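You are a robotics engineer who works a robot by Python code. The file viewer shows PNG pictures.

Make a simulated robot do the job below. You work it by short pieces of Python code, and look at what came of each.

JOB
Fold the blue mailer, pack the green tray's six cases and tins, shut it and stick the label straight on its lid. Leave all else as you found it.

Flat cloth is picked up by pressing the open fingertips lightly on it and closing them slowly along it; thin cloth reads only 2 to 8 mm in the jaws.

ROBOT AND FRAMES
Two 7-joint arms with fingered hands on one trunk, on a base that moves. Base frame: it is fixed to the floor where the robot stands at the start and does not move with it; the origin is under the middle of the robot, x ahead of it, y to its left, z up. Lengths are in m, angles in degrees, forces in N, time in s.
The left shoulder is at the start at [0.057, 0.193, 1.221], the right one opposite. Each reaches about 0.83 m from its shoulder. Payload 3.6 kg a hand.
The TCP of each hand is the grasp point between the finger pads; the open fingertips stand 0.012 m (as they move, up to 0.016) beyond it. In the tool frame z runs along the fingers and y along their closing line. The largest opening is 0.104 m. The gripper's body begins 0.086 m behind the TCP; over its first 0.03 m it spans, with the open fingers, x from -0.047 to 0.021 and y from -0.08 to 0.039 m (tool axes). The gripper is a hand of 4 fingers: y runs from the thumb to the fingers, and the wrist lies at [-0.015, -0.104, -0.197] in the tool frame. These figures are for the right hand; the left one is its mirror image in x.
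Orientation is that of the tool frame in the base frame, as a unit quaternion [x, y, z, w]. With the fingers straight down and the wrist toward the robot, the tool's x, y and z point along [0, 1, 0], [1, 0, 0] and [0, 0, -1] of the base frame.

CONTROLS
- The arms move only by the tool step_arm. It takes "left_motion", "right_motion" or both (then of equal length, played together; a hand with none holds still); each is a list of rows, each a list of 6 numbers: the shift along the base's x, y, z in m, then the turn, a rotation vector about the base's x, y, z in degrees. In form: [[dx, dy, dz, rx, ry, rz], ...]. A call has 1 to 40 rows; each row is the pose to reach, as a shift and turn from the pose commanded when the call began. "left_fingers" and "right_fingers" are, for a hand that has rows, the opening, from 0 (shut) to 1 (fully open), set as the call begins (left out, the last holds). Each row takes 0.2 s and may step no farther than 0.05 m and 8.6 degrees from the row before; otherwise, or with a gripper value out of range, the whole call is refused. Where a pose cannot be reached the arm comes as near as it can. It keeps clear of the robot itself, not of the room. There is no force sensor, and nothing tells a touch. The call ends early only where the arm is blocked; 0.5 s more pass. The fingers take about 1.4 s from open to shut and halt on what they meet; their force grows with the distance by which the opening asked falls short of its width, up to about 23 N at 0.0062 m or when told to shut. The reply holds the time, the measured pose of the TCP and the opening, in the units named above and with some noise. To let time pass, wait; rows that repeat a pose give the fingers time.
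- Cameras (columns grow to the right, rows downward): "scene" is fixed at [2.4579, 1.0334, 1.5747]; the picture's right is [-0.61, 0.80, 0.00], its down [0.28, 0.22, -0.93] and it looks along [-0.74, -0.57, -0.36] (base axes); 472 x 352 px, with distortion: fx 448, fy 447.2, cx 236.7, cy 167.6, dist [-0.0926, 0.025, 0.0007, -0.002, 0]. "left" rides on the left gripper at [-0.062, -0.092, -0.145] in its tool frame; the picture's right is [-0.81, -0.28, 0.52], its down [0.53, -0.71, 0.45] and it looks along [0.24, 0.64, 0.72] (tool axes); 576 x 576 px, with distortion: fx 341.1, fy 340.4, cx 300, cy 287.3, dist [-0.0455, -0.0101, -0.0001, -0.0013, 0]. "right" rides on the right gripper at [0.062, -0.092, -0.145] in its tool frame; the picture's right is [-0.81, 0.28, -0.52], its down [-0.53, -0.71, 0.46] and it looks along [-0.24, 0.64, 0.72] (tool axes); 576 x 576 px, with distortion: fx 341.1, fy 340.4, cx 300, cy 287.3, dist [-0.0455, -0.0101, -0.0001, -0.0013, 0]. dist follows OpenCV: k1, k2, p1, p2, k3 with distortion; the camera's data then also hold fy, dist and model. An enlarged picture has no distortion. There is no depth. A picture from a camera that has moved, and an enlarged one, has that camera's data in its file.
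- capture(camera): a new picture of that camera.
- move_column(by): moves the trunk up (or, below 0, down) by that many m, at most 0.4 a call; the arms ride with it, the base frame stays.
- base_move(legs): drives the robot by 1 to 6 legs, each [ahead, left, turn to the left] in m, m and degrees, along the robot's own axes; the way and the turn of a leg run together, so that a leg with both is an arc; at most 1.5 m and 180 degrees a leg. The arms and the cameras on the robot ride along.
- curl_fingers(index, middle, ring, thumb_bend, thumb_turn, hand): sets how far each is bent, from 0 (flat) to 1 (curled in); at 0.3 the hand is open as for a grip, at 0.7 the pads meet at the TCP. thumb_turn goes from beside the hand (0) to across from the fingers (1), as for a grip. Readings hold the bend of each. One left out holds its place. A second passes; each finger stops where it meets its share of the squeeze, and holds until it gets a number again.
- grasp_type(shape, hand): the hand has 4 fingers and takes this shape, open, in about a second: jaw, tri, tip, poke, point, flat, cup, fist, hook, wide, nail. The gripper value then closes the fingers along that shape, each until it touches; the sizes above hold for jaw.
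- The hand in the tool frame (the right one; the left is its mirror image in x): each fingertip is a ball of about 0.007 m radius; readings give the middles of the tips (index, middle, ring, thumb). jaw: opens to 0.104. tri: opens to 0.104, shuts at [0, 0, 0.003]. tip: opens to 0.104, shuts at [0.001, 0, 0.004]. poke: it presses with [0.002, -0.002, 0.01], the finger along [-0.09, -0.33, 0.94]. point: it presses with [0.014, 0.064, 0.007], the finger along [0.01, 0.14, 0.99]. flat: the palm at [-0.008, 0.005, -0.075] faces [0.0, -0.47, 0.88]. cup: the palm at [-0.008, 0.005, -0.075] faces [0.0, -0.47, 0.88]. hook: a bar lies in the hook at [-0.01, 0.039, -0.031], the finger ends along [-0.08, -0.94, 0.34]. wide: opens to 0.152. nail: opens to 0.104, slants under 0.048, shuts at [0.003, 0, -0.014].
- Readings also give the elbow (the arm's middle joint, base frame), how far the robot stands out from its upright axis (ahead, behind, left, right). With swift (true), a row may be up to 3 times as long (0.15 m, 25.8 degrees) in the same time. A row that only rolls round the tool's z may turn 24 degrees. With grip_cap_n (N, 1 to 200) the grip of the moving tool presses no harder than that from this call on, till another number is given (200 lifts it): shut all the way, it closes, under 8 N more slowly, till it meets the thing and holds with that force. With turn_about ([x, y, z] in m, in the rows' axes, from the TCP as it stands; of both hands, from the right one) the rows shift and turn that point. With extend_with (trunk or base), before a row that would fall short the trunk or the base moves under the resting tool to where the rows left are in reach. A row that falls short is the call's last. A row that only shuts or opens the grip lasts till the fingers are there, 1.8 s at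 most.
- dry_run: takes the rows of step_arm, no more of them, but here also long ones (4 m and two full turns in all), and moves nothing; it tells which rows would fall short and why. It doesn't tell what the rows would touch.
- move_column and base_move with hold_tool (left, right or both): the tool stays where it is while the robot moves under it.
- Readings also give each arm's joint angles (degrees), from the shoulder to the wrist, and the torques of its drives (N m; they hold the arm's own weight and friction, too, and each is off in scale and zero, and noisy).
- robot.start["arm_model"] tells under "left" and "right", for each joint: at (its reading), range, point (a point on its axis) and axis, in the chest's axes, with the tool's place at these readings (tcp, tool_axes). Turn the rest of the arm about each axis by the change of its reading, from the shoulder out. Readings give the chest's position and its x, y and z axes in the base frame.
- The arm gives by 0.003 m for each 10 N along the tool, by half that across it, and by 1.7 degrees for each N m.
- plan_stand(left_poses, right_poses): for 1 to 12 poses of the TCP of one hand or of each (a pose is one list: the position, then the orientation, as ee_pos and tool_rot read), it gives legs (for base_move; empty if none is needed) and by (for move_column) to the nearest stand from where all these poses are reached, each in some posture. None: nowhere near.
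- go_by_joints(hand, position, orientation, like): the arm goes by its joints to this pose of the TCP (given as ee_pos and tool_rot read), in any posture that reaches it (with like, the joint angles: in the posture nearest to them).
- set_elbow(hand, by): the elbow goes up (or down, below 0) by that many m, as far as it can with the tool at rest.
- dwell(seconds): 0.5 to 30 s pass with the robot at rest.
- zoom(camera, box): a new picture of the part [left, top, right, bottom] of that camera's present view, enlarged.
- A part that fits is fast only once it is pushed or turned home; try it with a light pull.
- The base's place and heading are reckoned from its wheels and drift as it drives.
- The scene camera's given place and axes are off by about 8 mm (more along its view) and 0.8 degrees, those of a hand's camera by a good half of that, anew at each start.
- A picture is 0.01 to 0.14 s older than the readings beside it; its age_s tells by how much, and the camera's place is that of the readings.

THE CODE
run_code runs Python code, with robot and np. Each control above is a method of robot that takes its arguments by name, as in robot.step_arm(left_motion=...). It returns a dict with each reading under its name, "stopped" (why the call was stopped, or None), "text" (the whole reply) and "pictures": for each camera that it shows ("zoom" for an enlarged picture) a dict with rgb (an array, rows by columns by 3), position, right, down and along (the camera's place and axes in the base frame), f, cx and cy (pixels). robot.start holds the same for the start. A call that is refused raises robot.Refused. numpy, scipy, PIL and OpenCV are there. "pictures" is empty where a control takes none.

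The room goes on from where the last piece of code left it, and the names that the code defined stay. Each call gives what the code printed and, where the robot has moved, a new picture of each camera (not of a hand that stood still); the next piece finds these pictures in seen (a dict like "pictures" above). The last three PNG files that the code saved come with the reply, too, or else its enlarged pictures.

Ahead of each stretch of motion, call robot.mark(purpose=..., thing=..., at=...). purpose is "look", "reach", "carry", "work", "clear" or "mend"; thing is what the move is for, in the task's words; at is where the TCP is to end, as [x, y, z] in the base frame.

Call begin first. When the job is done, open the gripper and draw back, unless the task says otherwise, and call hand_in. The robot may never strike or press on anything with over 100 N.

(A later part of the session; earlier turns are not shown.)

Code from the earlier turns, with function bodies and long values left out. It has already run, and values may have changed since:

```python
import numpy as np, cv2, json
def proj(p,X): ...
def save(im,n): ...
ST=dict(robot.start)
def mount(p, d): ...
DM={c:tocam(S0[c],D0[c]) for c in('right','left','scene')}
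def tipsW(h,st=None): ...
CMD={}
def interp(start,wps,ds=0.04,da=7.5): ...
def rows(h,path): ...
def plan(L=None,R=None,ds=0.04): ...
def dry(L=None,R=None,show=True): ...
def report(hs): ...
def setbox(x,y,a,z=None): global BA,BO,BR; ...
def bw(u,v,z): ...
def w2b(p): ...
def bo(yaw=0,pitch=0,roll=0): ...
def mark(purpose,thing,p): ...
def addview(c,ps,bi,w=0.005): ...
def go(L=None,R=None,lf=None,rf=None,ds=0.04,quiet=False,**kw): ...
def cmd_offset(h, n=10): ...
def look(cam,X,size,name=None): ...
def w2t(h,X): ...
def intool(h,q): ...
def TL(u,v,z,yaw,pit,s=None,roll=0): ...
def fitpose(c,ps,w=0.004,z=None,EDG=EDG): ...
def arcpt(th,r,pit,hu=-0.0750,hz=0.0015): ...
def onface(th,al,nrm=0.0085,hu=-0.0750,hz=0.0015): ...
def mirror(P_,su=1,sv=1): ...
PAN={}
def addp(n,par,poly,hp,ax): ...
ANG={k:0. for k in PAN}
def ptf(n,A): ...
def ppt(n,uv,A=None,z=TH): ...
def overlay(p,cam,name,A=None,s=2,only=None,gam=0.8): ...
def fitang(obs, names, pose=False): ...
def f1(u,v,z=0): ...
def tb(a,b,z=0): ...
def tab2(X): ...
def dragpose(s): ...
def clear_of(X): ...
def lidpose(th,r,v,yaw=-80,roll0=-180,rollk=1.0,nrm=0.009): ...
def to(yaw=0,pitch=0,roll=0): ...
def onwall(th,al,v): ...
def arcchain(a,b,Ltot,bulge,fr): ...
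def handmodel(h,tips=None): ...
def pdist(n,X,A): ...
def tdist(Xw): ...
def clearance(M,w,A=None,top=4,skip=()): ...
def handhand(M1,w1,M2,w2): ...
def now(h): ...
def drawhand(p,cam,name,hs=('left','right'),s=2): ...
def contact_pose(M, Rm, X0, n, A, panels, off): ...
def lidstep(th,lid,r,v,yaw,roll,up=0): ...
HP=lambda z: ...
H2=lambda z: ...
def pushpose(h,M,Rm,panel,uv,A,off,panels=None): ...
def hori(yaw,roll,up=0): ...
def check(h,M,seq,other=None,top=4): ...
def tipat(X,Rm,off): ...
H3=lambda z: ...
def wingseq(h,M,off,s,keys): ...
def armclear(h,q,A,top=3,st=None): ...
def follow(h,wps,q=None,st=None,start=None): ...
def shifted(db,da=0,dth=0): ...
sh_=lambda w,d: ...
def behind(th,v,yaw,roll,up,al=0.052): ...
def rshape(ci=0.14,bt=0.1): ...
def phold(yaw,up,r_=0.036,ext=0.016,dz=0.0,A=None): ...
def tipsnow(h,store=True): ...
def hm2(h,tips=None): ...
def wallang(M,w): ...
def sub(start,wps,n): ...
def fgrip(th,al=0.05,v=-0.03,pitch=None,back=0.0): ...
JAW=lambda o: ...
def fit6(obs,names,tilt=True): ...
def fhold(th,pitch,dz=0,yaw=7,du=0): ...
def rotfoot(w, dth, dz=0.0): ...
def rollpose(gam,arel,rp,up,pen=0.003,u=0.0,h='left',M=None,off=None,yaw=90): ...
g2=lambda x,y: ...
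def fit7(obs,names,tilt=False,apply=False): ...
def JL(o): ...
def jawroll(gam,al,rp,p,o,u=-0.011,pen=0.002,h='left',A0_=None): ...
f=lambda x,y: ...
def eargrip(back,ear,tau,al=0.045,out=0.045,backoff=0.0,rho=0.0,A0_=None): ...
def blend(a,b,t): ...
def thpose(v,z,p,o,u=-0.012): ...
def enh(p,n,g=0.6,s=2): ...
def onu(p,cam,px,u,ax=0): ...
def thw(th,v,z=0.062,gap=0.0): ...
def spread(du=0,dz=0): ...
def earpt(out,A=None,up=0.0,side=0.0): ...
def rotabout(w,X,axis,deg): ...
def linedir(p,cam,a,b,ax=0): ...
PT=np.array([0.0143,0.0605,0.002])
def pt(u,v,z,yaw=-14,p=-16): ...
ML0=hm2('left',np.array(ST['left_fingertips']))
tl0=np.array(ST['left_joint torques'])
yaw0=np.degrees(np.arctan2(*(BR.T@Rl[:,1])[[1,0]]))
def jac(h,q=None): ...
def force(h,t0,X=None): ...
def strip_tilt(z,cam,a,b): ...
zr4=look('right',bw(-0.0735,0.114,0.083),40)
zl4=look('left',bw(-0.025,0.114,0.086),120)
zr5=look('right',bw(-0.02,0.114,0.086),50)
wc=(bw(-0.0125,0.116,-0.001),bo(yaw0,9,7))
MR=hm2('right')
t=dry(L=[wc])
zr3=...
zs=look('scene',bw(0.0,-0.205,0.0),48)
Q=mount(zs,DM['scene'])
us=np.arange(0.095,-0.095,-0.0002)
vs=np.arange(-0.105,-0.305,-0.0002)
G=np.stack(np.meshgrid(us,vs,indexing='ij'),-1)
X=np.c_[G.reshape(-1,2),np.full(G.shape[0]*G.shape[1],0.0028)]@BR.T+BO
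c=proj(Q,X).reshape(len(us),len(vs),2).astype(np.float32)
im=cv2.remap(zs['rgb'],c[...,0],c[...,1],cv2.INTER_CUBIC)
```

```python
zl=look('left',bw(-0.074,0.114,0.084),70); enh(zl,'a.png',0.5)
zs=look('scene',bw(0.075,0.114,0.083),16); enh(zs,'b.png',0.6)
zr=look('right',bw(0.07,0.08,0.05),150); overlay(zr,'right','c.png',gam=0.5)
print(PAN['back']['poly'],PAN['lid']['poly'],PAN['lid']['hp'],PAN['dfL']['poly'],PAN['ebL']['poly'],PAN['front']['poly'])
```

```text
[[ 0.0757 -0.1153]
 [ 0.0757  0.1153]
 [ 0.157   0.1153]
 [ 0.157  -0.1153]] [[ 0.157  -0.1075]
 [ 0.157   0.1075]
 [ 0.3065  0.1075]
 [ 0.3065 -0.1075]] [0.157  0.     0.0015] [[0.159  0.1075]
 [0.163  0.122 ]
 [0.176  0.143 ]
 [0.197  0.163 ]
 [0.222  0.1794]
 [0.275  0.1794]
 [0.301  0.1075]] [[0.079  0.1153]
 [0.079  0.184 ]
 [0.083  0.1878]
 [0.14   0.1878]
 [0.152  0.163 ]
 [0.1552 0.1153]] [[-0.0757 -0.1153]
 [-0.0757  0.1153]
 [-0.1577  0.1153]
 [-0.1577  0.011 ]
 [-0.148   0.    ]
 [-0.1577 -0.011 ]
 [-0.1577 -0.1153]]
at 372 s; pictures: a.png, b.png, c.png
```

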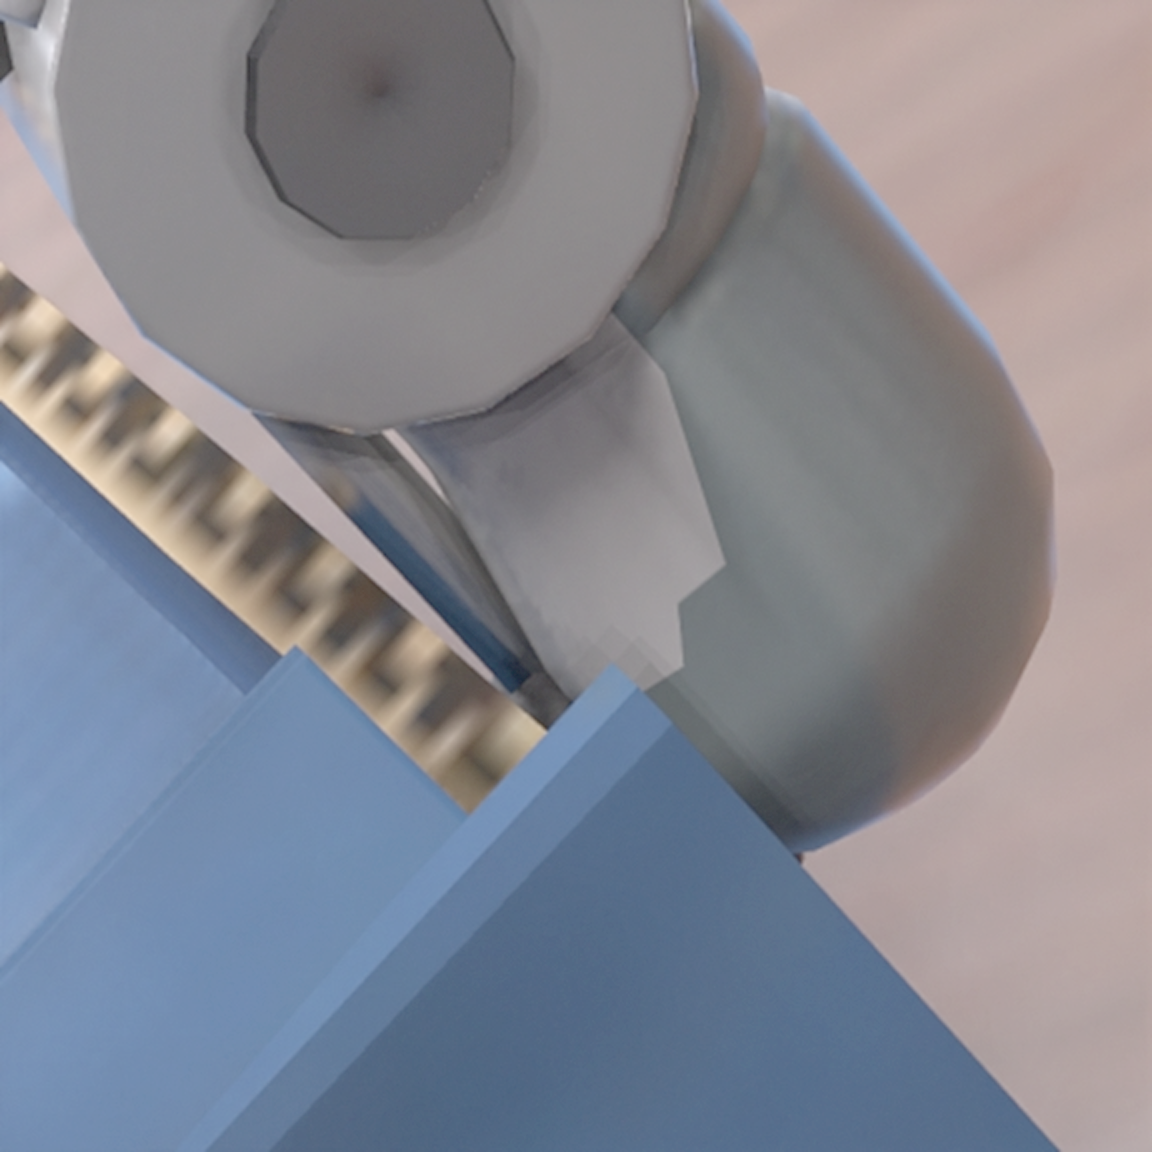

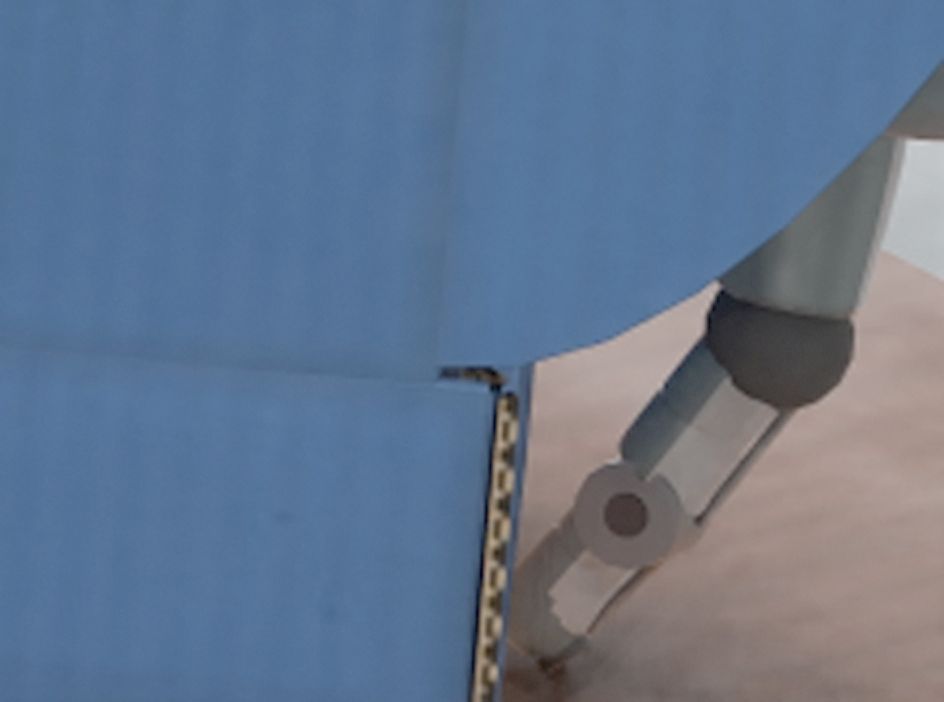

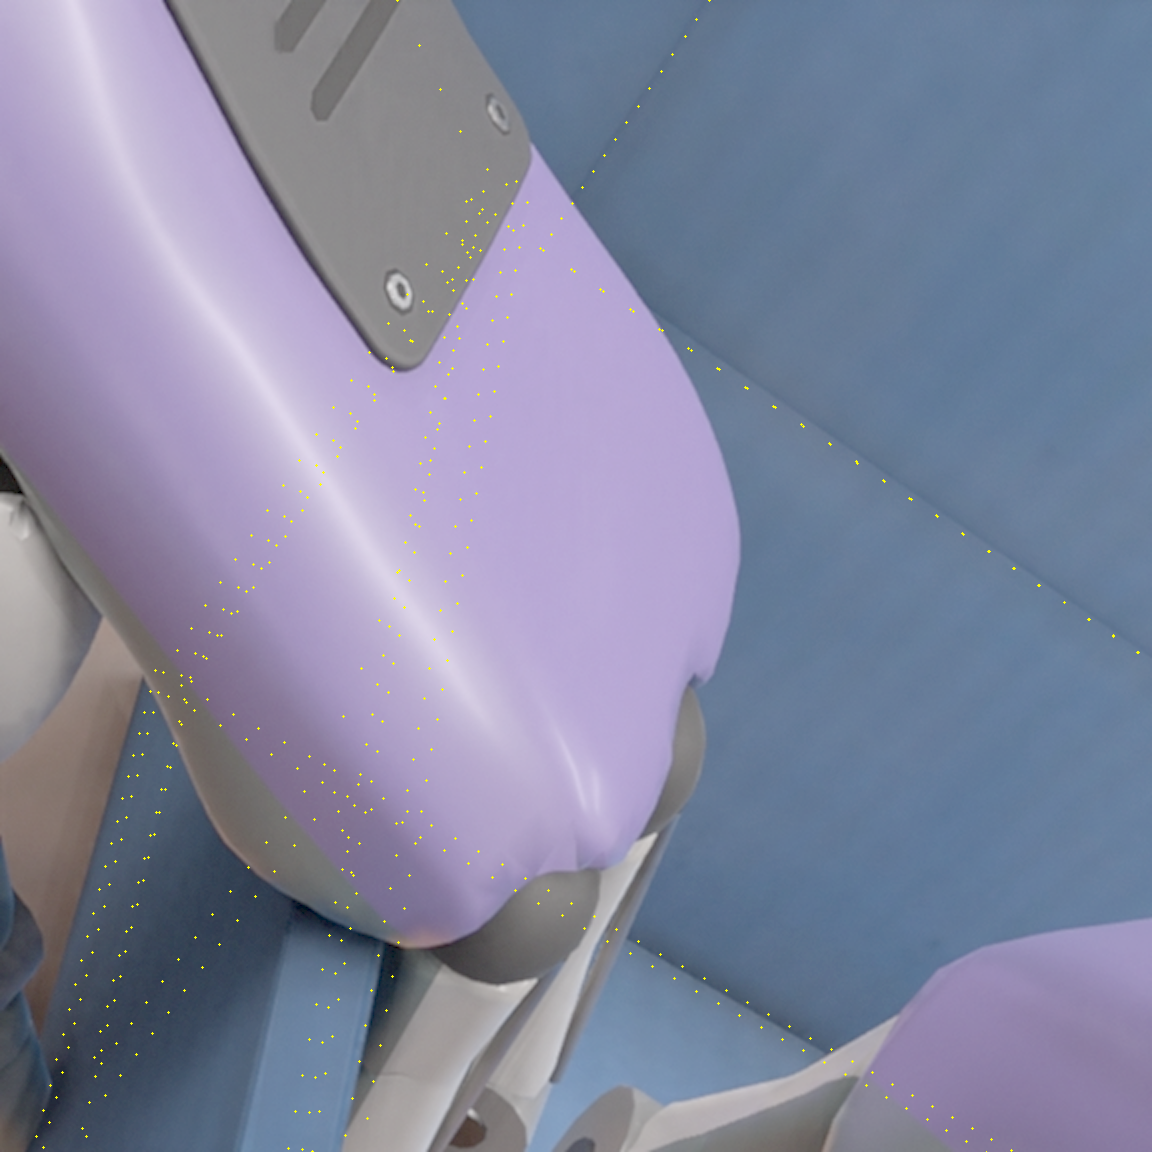

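```python
ANG.update(front=91,stL=62,iwL=118)
MR=hm2('right'); ML0=hm2('left'); 
wLn=(bw(-0.0125,0.116,0.014),bo(yaw0,9,0))
res=[]
q0=np.array(ST['right_joint angles'],float)
for v in(0.075,0.06,0.045):
  for yaw in(10,20,30,40):
    for p_ in(5,15,25):
      for ro in(0,15,30):
        w=tipat(bw(0.0655,v,0.07),bo(yaw,p_,ro),PT)
        nm,Pp,r=MR; k=[i for i,n in enumerate(nm) if n not in('indexT','index7')]
        c=clearance(([nm[i] for i in k],Pp[k],r[k]),w,top=1)[0]; hh=handhand(MR,w,ML0,wLn)
        if c[0]>2 and hh[0]>4:
            q,e,an=follow('right',[pt(-0.05,0.03,0.11,yaw/2,p_/2),w])[-1]
            res.append((v,yaw,p_,ro,c,hh,np.round(q,0).tolist(),round(float(e),4)))
for x in res: print(x)
```

```text
at 372 s; pictures: none, as the robot has not moved
```

```python
for v in(0.06,0.04):
  for yaw in(10,25,40):
    for p_ in(5,15,25):
      for ro in(0,20):
        w=tipat(bw(0.0655,v,0.07),bo(yaw,p_,ro),PT)
        nm,Pp,r=MR; k=[i for i,n in enumerate(nm) if n not in('indexT','index7')]
        c=clearance(([nm[i] for i in k],Pp[k],r[k]),w,top=2); hh=handhand(MR,w,ML0,wLn)
        print(v,yaw,p_,ro,c,hh)
```

```text
0.06 10 5 0 [(-7.1, 'lid', 'index6'), (3.8, 'back', 'index6')] (17, 'thumb6', 'ring1')
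0.06 10 5 20 [(-8.5, 'lid', 'index6'), (1.6, 'back', 'index6')] (24, 'thumb6', 'ring1')
0.06 10 15 0 [(-2.8, 'lid', 'index6'), (5.5, 'back', 'index6')] (13, 'thumb6', 'ring2')
0.06 10 15 20 [(-4.2, 'lid', 'index6'), (3.0, 'back', 'index6')] (18, 'thumb6', 'ring2')
0.06 10 25 0 [(1.6, 'lid', 'index6'), (7.6, 'back', 'index6')] (10, 'thumb6', 'ring2')
0.06 10 25 20 [(0.1, 'lid', 'index6'), (5.1, 'back', 'index6')] (13, 'thumb6', 'ring2')
0.06 25 5 0 [(-7.1, 'lid', 'index6'), (3.8, 'back', 'index6')] (28, 'thumb6', 'ring1')
0.06 25 5 20 [(-8.5, 'lid', 'index4'), (1.6, 'back', 'index6')] (34, 'thumb6', 'ring2')
0.06 25 15 0 [(-3.1, 'lid', 'index6'), (5.4, 'back', 'index6')] (25, 'thumb6', 'ring2')
0.06 25 15 20 [(-6.7, 'lid', 'index6'), (2.3, 'back', 'index6')] (30, 'thumb6', 'ring2')
0.06 25 25 0 [(0.9, 'lid', 'index6'), (7.2, 'back', 'index6')] (23, 'thumb6', 'ring2')
0.06 25 25 20 [(-2.7, 'lid', 'index6'), (3.5, 'back', 'index6')] (26, 'thumb6', 'ring2')
0.06 40 5 0 [(-7.4, 'lid', 'ring1'), (3.8, 'back', 'index6')] (38, 'thumbT', 'ring1')
0.06 40 5 20 [(-15.0, 'lid', 'palm'), (1.6, 'back', 'index6')] (45, 'indexT', 'ring2')
0.06 40 15 0 [(-3.4, 'lid', 'index6'), (5.3, 'back', 'index6')] (36, 'thumbT', 'ring2')
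0.06 40 15 20 [(-8.5, 'lid', 'index5'), (-0.7, 'back', 'ring3')] (41, 'thumb6', 'ring2')
0.06 40 25 0 [(0.0, 'lid', 'index6'), (6.7, 'back', 'index6')] (35, 'thumbT', 'ring2')
0.06 40 25 20 [(-5.4, 'lid', 'index6'), (1.8, 'back', 'ring2')] (38, 'thumb6', 'ring2')
0.04 10 5 0 [(-7.1, 'lid', 'index6'), (3.8, 'back', 'index6')] (35, 'thumb6', 'ring2')
0.04 10 5 20 [(-8.5, 'lid', 'index6'), (1.6, 'back', 'index6')] (41, 'thumb6', 'ring2')
0.04 10 15 0 [(-2.8, 'lid', 'index6'), (5.5, 'back', 'index6')] (32, 'thumb6', 'ring2')
0.04 10 15 20 [(-4.2, 'lid', 'index6'), (3.0, 'back', 'index6')] (37, 'thumb6', 'ring2')
0.04 10 25 0 [(1.6, 'lid', 'index6'), (7.6, 'back', 'index6')] (30, 'thumb6', 'ring2')
0.04 10 25 20 [(0.1, 'lid', 'index6'), (5.1, 'back', 'index6')] (32, 'thumb6', 'ring2')
0.04 25 5 0 [(-7.1, 'lid', 'index6'), (3.8, 'back', 'index6')] (45, 'thumb6', 'ring2')
0.04 25 5 20 [(-8.5, 'lid', 'index4'), (1.6, 'back', 'index6')] (52, 'thumb6', 'ring2')
0.04 25 15 0 [(-3.1, 'lid', 'index6'), (5.4, 'back', 'index6')] (44, 'thumb6', 'ring2')
0.04 25 15 20 [(-6.7, 'lid', 'index6'), (2.3, 'back', 'index6')] (49, 'thumb6', 'ring2')
0.04 25 25 0 [(0.9, 'lid', 'index6'), (7.2, 'back', 'index6')] (43, 'thumb6', 'ring3')
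0.04 25 25 20 [(-2.7, 'lid', 'index6'), (3.5, 'back', 'index6')] (45, 'thumb6', 'ring3')
0.04 40 5 0 [(-7.4, 'lid', 'ring1'), (3.8, 'back', 'index6')] (53, 'indexT', 'ring2')
0.04 40 5 20 [(-15.0, 'lid', 'palm'), (1.6, 'back', 'index6')] (54, 'indexT', 'ring2')
0.04 40 15 0 [(-3.4, 'lid', 'index6'), (5.3, 'back', 'index6')] (53, 'indexT', 'ring2')
0.04 40 15 20 [(-8.5, 'lid', 'index5'), (-0.7, 'back', 'ring3')] (54, 'indexT', 'ring2')
0.04 40 25 0 [(0.0, 'lid', 'index6'), (6.7, 'back', 'index6')] (53, 'indexT', 'ring2')
0.04 40 25 20 [(-5.4, 'lid', 'index6'), (1.8, 'back', 'ring2')] (54, 'indexT', 'ring2')
at 372 s; pictures: none, as the robot has not moved
```

```python
def pt(u,v,z,yaw=-14,p=-16,ro=0): return tipat(bw(u,v,z),bo(yaw,p,ro),PT)
WB=[pt(-0.094,0.092,0.082,-14,-8),pt(-0.088,0.07,0.104,-10,-4),pt(-0.045,0.045,0.108,0,6),pt(0.015,0.045,0.092,10,18),pt(0.052,0.06,0.074,17,26),pt(0.060,0.064,0.071,17,26)]
print(dry(R=WB))
cur=CMD['right']
for w,(q,e,an) in zip(WB,follow('right',WB)):
    cs=[(clearance(MR,p,top=1)[0],handhand(MR,p,ML0,wLn)) for p in interp(cur,[w],0.01)]; cur=w
    print(np.round(q,0),round(e,4),min(c[0] for c in cs),min(c[1] for c in cs),armclear('right',q,ANG,1)[0])
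```

```text
every row is in reach
every row is in reach
[108.  27. -94. 132.  47. -82.  74.] 0.0001 (-0.2, 'front', 'index7') (36, 'index6', 'palm') [(217, 'stL', 9)]
[110.  33. -92. 133.  47. -76.  66.] 0.0002 (9.0, 'front', 'indexT') (45, 'index6', 'palm') [(234, 'front', 9)]
[108.  38. -93. 125.  42. -56.  51.] 0.0002 (17.3, 'front', 'indexT') (42, 'indexT', 'index1') [(207, 'front', 9)]
[103.  34. -95. 110.  38. -32.  40.] 0.0003 (16.4, 'front', 'thumb3') (27, 'indexT', 'ring1') [(139, 'front', 9)]
[101.  28. -99.  96.  37. -13.  35.] 0.0005 (11.7, 'front', 'thumb2') (17, 'thumb6', 'ring2') [(82, 'front', 9)]
[100.  27. -99.  95.  37. -13.  35.] 0.0001 (4.3, 'lid', 'index7') (12, 'thumb6', 'ring2') [(74, 'front', 9)]
at 372 s; pictures: scene
```

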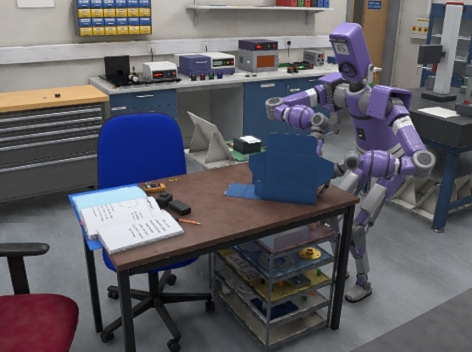

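```python
wl1=(bw(-0.0125,0.116,0.0155),bo(yaw0,8,0)); wl2=(bw(-0.0125,0.116,0.007),bo(yaw0,8,0))
wr1=sh_(CMD['right'],(-0.002,0,0))
mark('mend','left side wall of the blue mailer',wl1[0])
go(L=sub(CMD['left'],[wl1],3),R=sub(CMD['right'],[wr1],3),quiet=True)
go(L=sub(wl1,[wl2],2),lf=0.0,grip_cap_n=200)
print('force',force('left',tl0))
mark('mend','back wall of the blue mailer',WB[-1][0])
go(R=WB)
print(np.round(w2b(tipsW('right')),4)[0])
P1={c:robot.capture(camera=c)['pictures'][c] for c in('left','right')}
overlay(P1['right'],'right','a.png',gam=0.6); overlay(P1['left'],'left','b.png',gam=0.6)
```

```text
left t 374.4 box [-0.0122  0.1164  0.0126] err mm [0.3 0.4 5.6] deg [-0.4 -0.2  0.3] open 0.0065 bend [0.68, 0.69, 0.7, 0.67, 1.0]
   q [41.7, 53.9, -29.5, 119.0, -117.6, 50.0, 164.2] tau [4.05, 6.74, 2.74, 1.68, -0.1, 0.26, -0.02]
   tips [[-0.0054, 0.0109, 0.0041], [0.0106, 0.0089, 0.0034], [0.0269, 0.0068, -0.0015], [-0.0013, -0.0082, 0.0028]]
force [ 0.5  0.1 -8.1]
right t 376.8 box [0.0098 0.0377 0.0461] err mm [-1.5  3.5 -0.2] deg [-0.1 -0.2  0.1] open 0.0961 bend [0.29, 1.0, 1.0, 0.98, 0.88]
   q [99.2, 26.8, -97.7, 95.2, 36.2, -13.7, 34.3] tau [15.97, 0.11, 7.5, 2.55, -0.26, 0.78, 0.09]
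   tips [[0.0135, 0.0618, -0.0021], [-0.0096, -0.0065, -0.0582], [-0.0246, -0.0101, -0.0616], [0.0168, 0.0312, -0.0262]]
[0.0579 0.0667 0.0752]
at 377 s; pictures: scene, right, left, a.png, b.png
```

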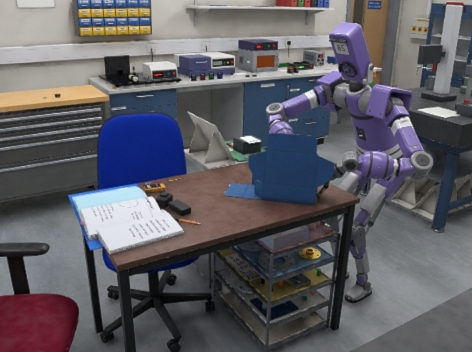

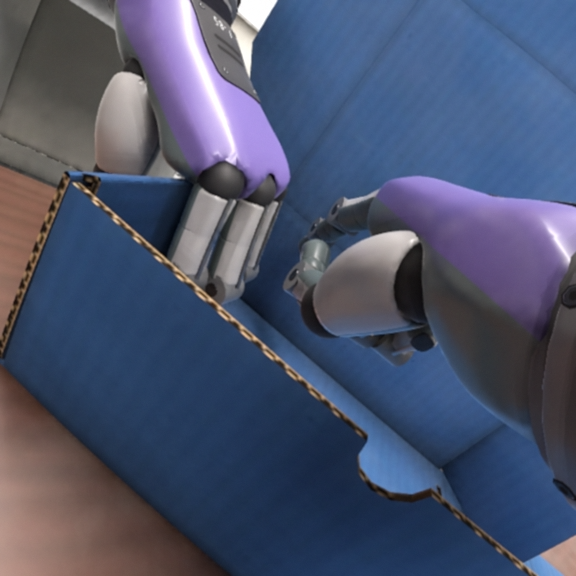

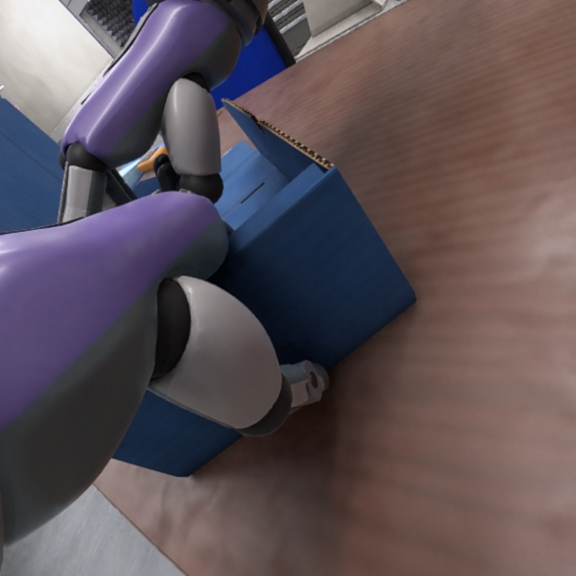

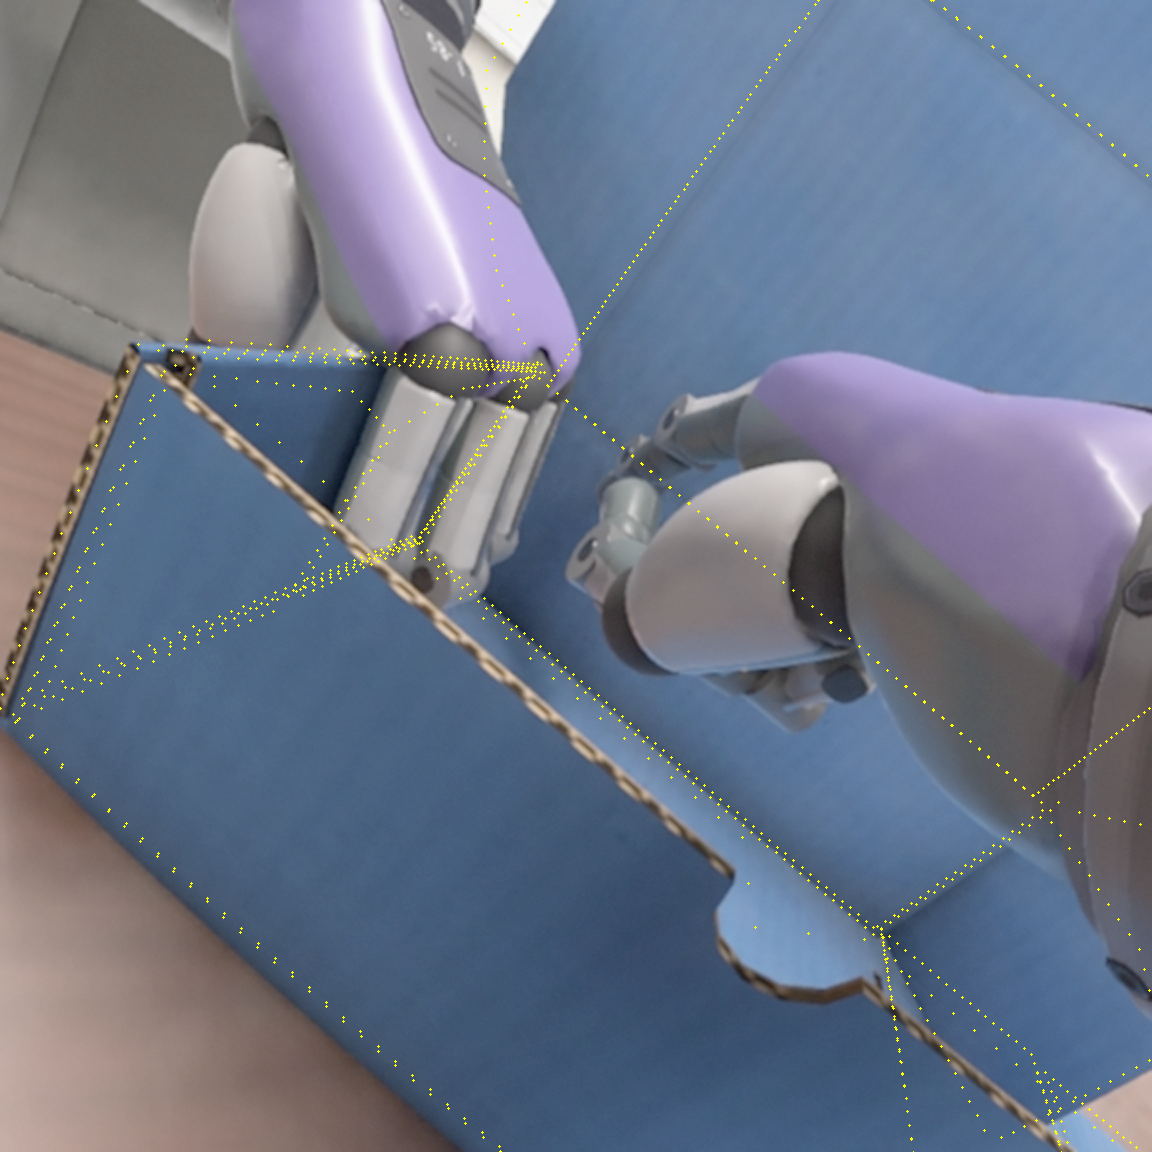

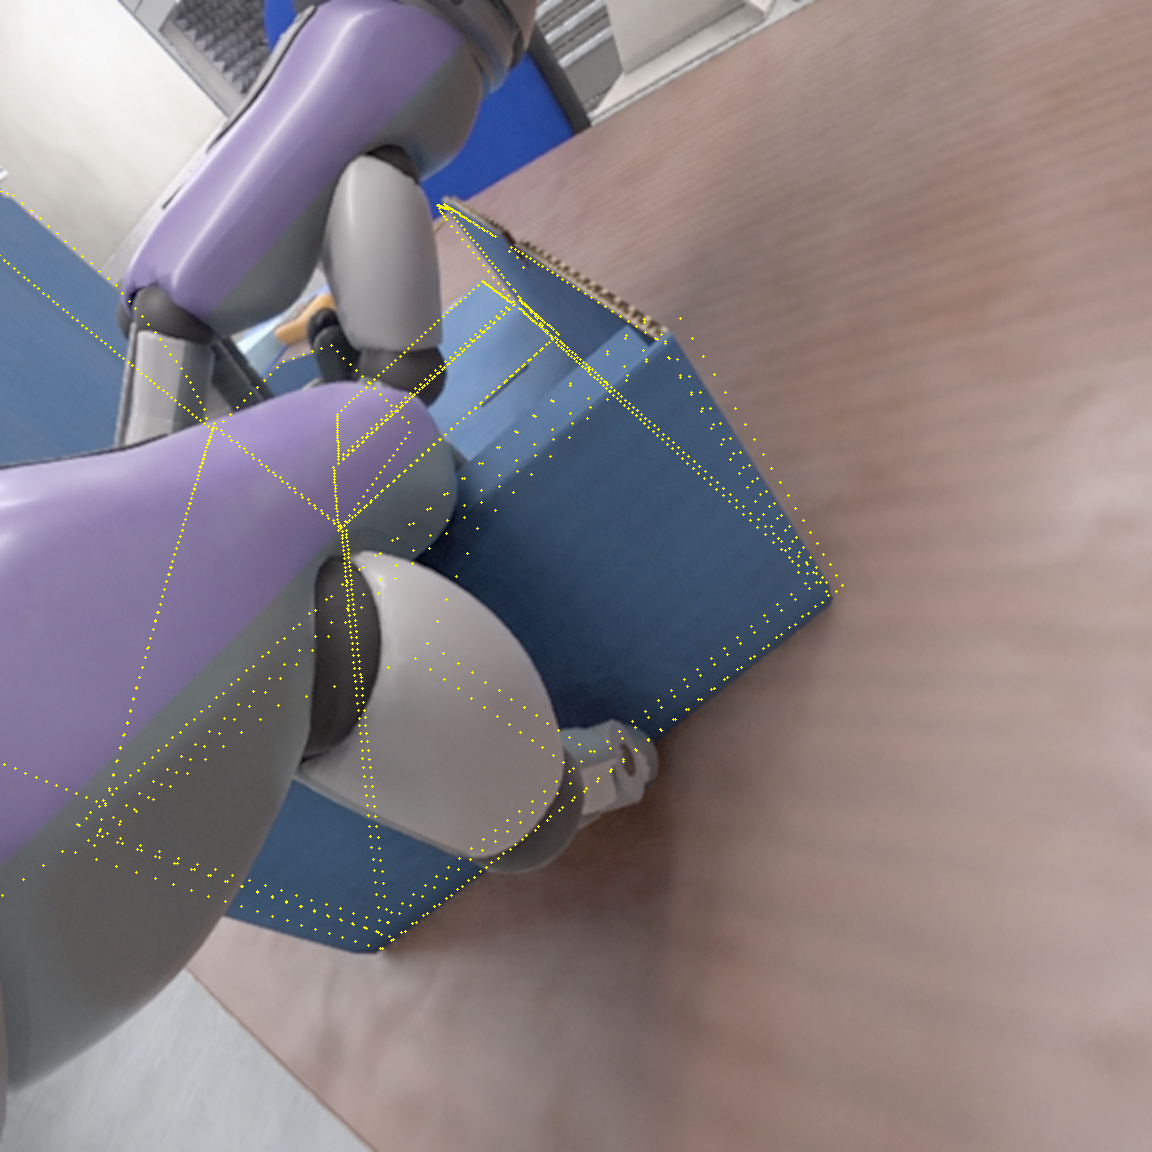

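```python
zb=look('right',bw(-0.0735,0.114,0.083),60); lb=P1['left']['rgb'].copy(); tr0=np.array(ST['right_joint torques'])
w1=sh_(CMD['right'],(0.007,0,-0.003)); w2=sh_(CMD['right'],(0.0135,0,-0.003))
mark('mend','back wall of the blue mailer',w2[0])
go(R=sub(CMD['right'],[w1],1)+sub(w1,[w2],2)); report(['left'])
print(np.round(w2b(tipsW('right')),4)[0],'F',force('right',tr0,tipsW('right')[0]))
za=look('right',bw(-0.0735,0.114,0.083),60); la=robot.capture(camera='left')['pictures']['left']['rgb']
save(np.clip((np.hstack([zb['rgb'],za['rgb']])/255.)**0.6*255,0,255).astype(np.uint8),'a.png'); save(np.hstack([lb,la]),'b.png')
```

```text
right t 377.9 box [0.0249 0.0351 0.0436] err mm [0.  0.9 0.3] deg [-0.  -0.5  0.2] open 0.0961 bend [0.31, 1.0, 1.0, 0.98, 0.88]
   q [100.5, 24.1, -99.3, 91.4, 38.0, -11.8, 33.9] tau [17.92, -0.59, 7.9, 0.9, -0.14, 0.8, 0.05]
   tips [[0.0152, 0.0608, 0.0007], [-0.0096, -0.0065, -0.0582], [-0.0246, -0.0101, -0.0616], [0.0168, 0.0312, -0.0262]]
left t 377.9 box [-0.0121  0.1162  0.0126] err mm [0.4 0.2 5.6] deg [-0.4 -0.2  0.3] open 0.0064 bend [0.68, 0.69, 0.7, 0.67, 1.0]
   q [41.8, 53.8, -29.5, 118.9, -117.6, 50.1, 164.2] tau [4.22, 6.55, 3.04, 1.44, 0.03, 0.03, 0.01]
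   tips [[-0.0054, 0.0109, 0.0041], [0.0106, 0.0089, 0.0034], [0.0269, 0.0068, -0.0015], [-0.0013, -0.0082, 0.0028]]
[0.0726 0.0659 0.07  ] F [ 7.4 -0.8 -1.3]
at 378 s; pictures: scene, right, a.png, b.png
```

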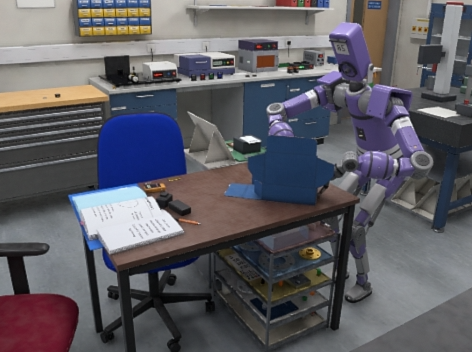

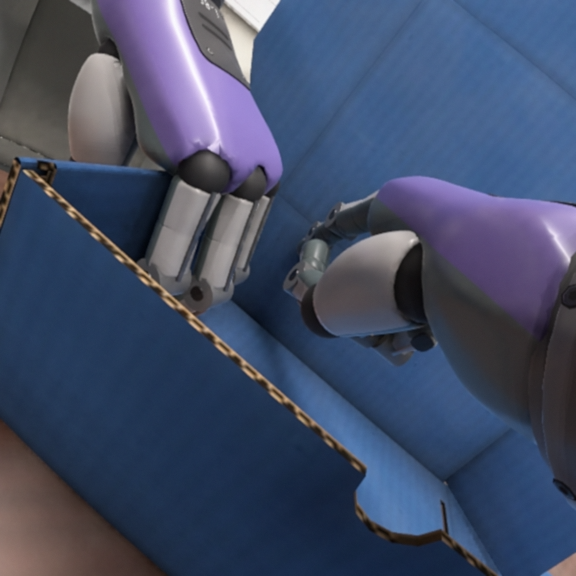

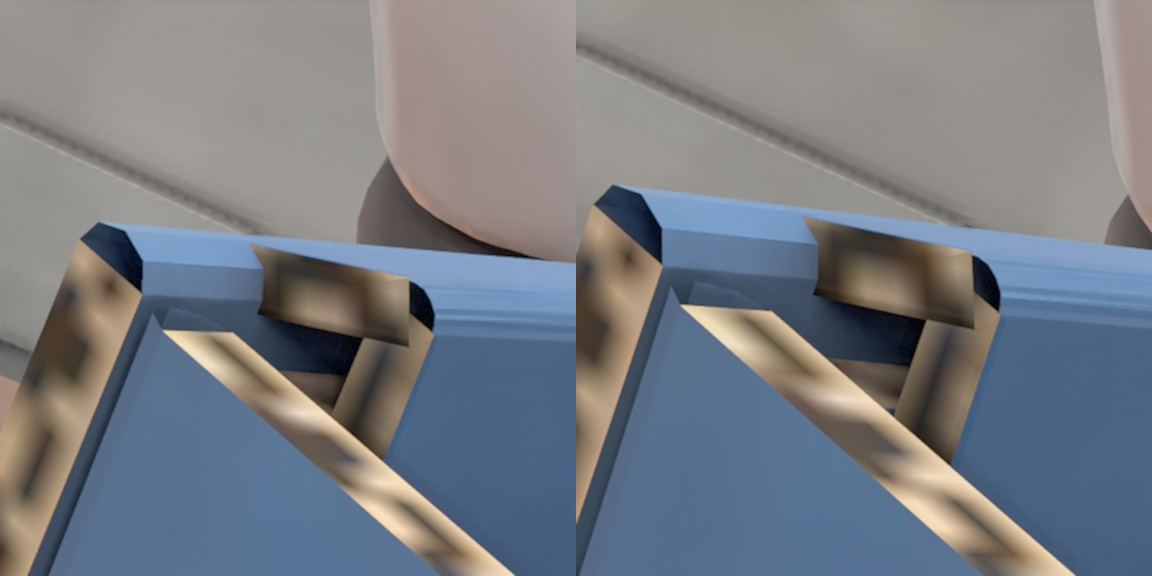

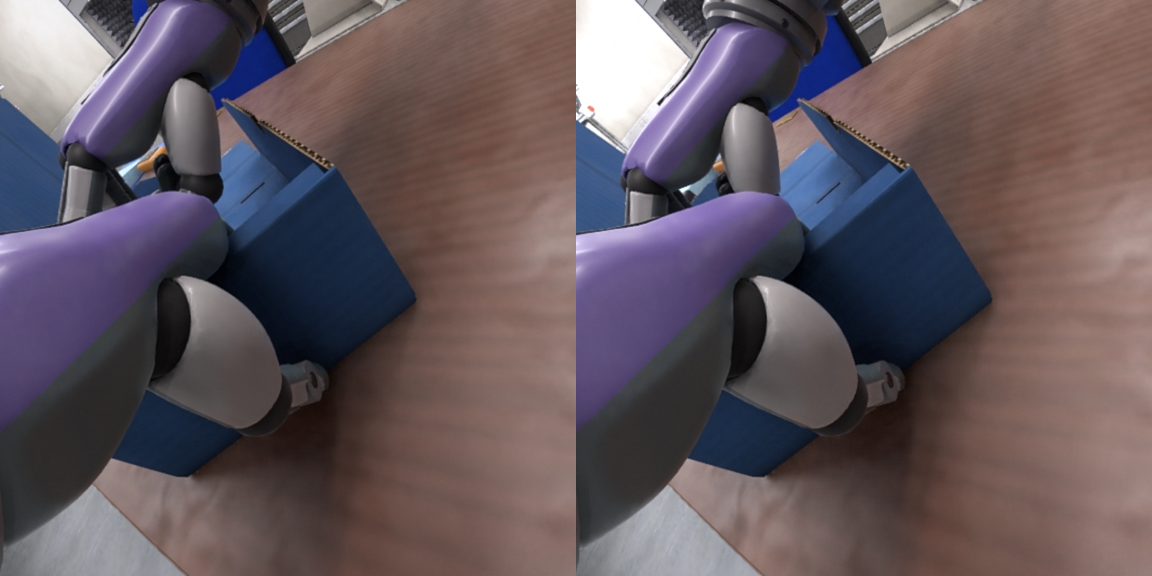

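```python
P2={c:robot.capture(camera=c)['pictures'][c] for c in('left','right')}
for b_ in(88,):
    overlay(P2['left'],'left','b.png',A=dict(ANG,back=b_),gam=0.6,only=['back','lid','dfR','base','ebR'])
    overlay(P2['right'],'right','a.png',A=dict(ANG,back=b_),gam=0.6,only=['back','lid','dfL','base','ebR','tuck'])
MR=hm2('right'); print(handhand(ML0,(bw(-0.0125,0.116,0.012),bo(yaw0,9,9)),MR,CMD['right']))
```

```text
(19, 'ring3', 'thumb5')
at 378 s; pictures: b.png, a.png
```

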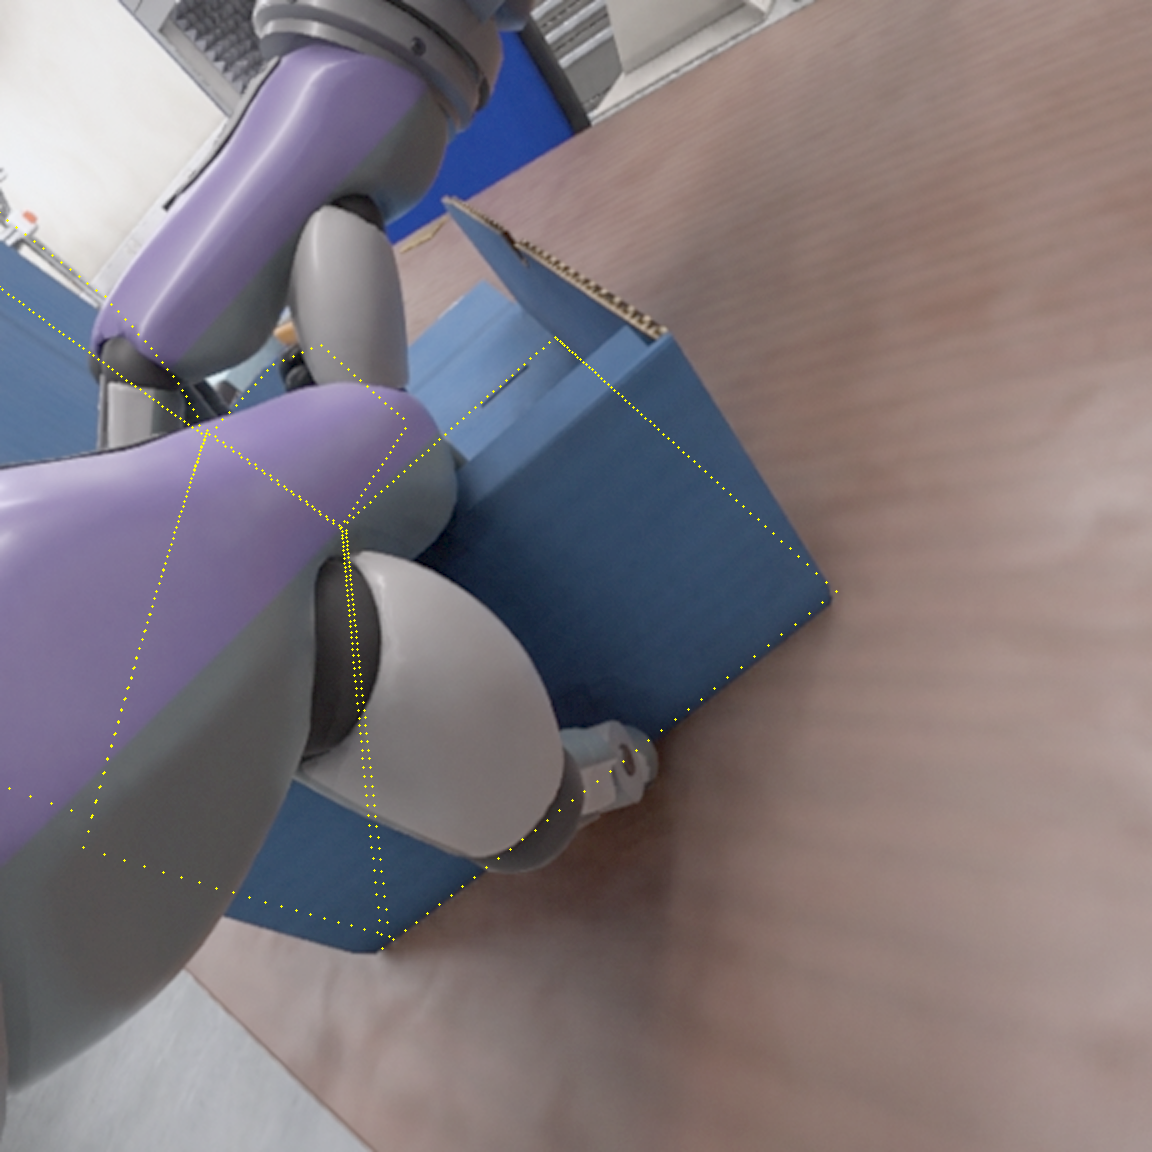

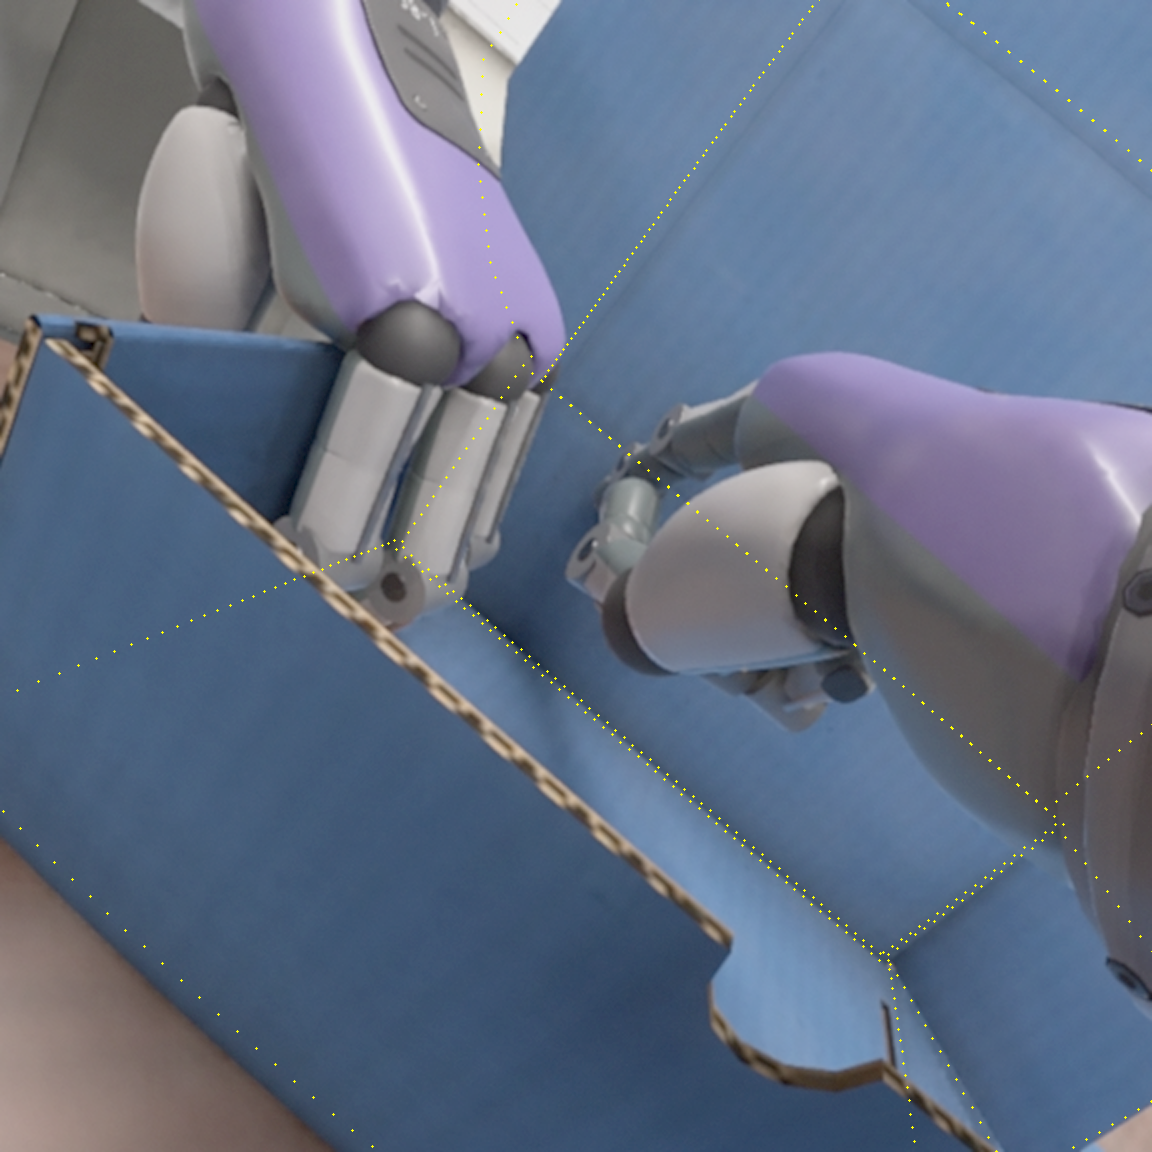

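```python
ANG['back']=85
wr=sh_(CMD['right'],(-0.006,0,0)); wc1=(bw(-0.0125,0.116,0.007),bo(yaw0,9,4)); wc=(bw(-0.0125,0.116,-0.004),bo(yaw0,9,9))
mark('work','top of the left side wall of the blue mailer',wc[0])
go(L=[wc1],R=[wr],quiet=True)
r=go(L=sub(CMD['left'],[wc],4),grip_cap_n=14)
print('force',force('left',tl0)); print(np.round(w2b(tipsW('left')),4))
zc=look('right',bw(-0.0735,0.114,0.083),60); lc=robot.capture(camera='left')['pictures']['left']['rgb']
save(np.clip((np.hstack([za['rgb'],zc['rgb']])/255.)**0.6*255,0,255).astype(np.uint8),'a.png')
```

```text
left t 380.0 box [-0.0129  0.1149  0.0136] err mm [-0.4 -1.1 17.6] deg [-0.7  0.7  0.4] open 0.0075 bend [0.68, 0.69, 0.7, 0.67, 1.0]
   q [33.2, 47.3, -20.9, 123.4, -129.1, 53.1, 160.7] tau [-3.43, 7.04, -1.57, -4.39, -1.31, 2.39, -0.64]
   tips [[-0.0063, 0.0109, 0.0035], [0.0107, 0.0088, 0.0043], [0.0278, 0.0071, -0.0002], [-0.0016, -0.0095, 0.0024]]
force [  1.4  -1.8 -28.5]
[[-0.0208  0.1048  0.0111]
 [-0.0037  0.1037  0.0125]
 [ 0.0127  0.1033  0.0191]
 [-0.0124  0.1239  0.0094]]
at 380 s; pictures: scene, right, left, a.png
```

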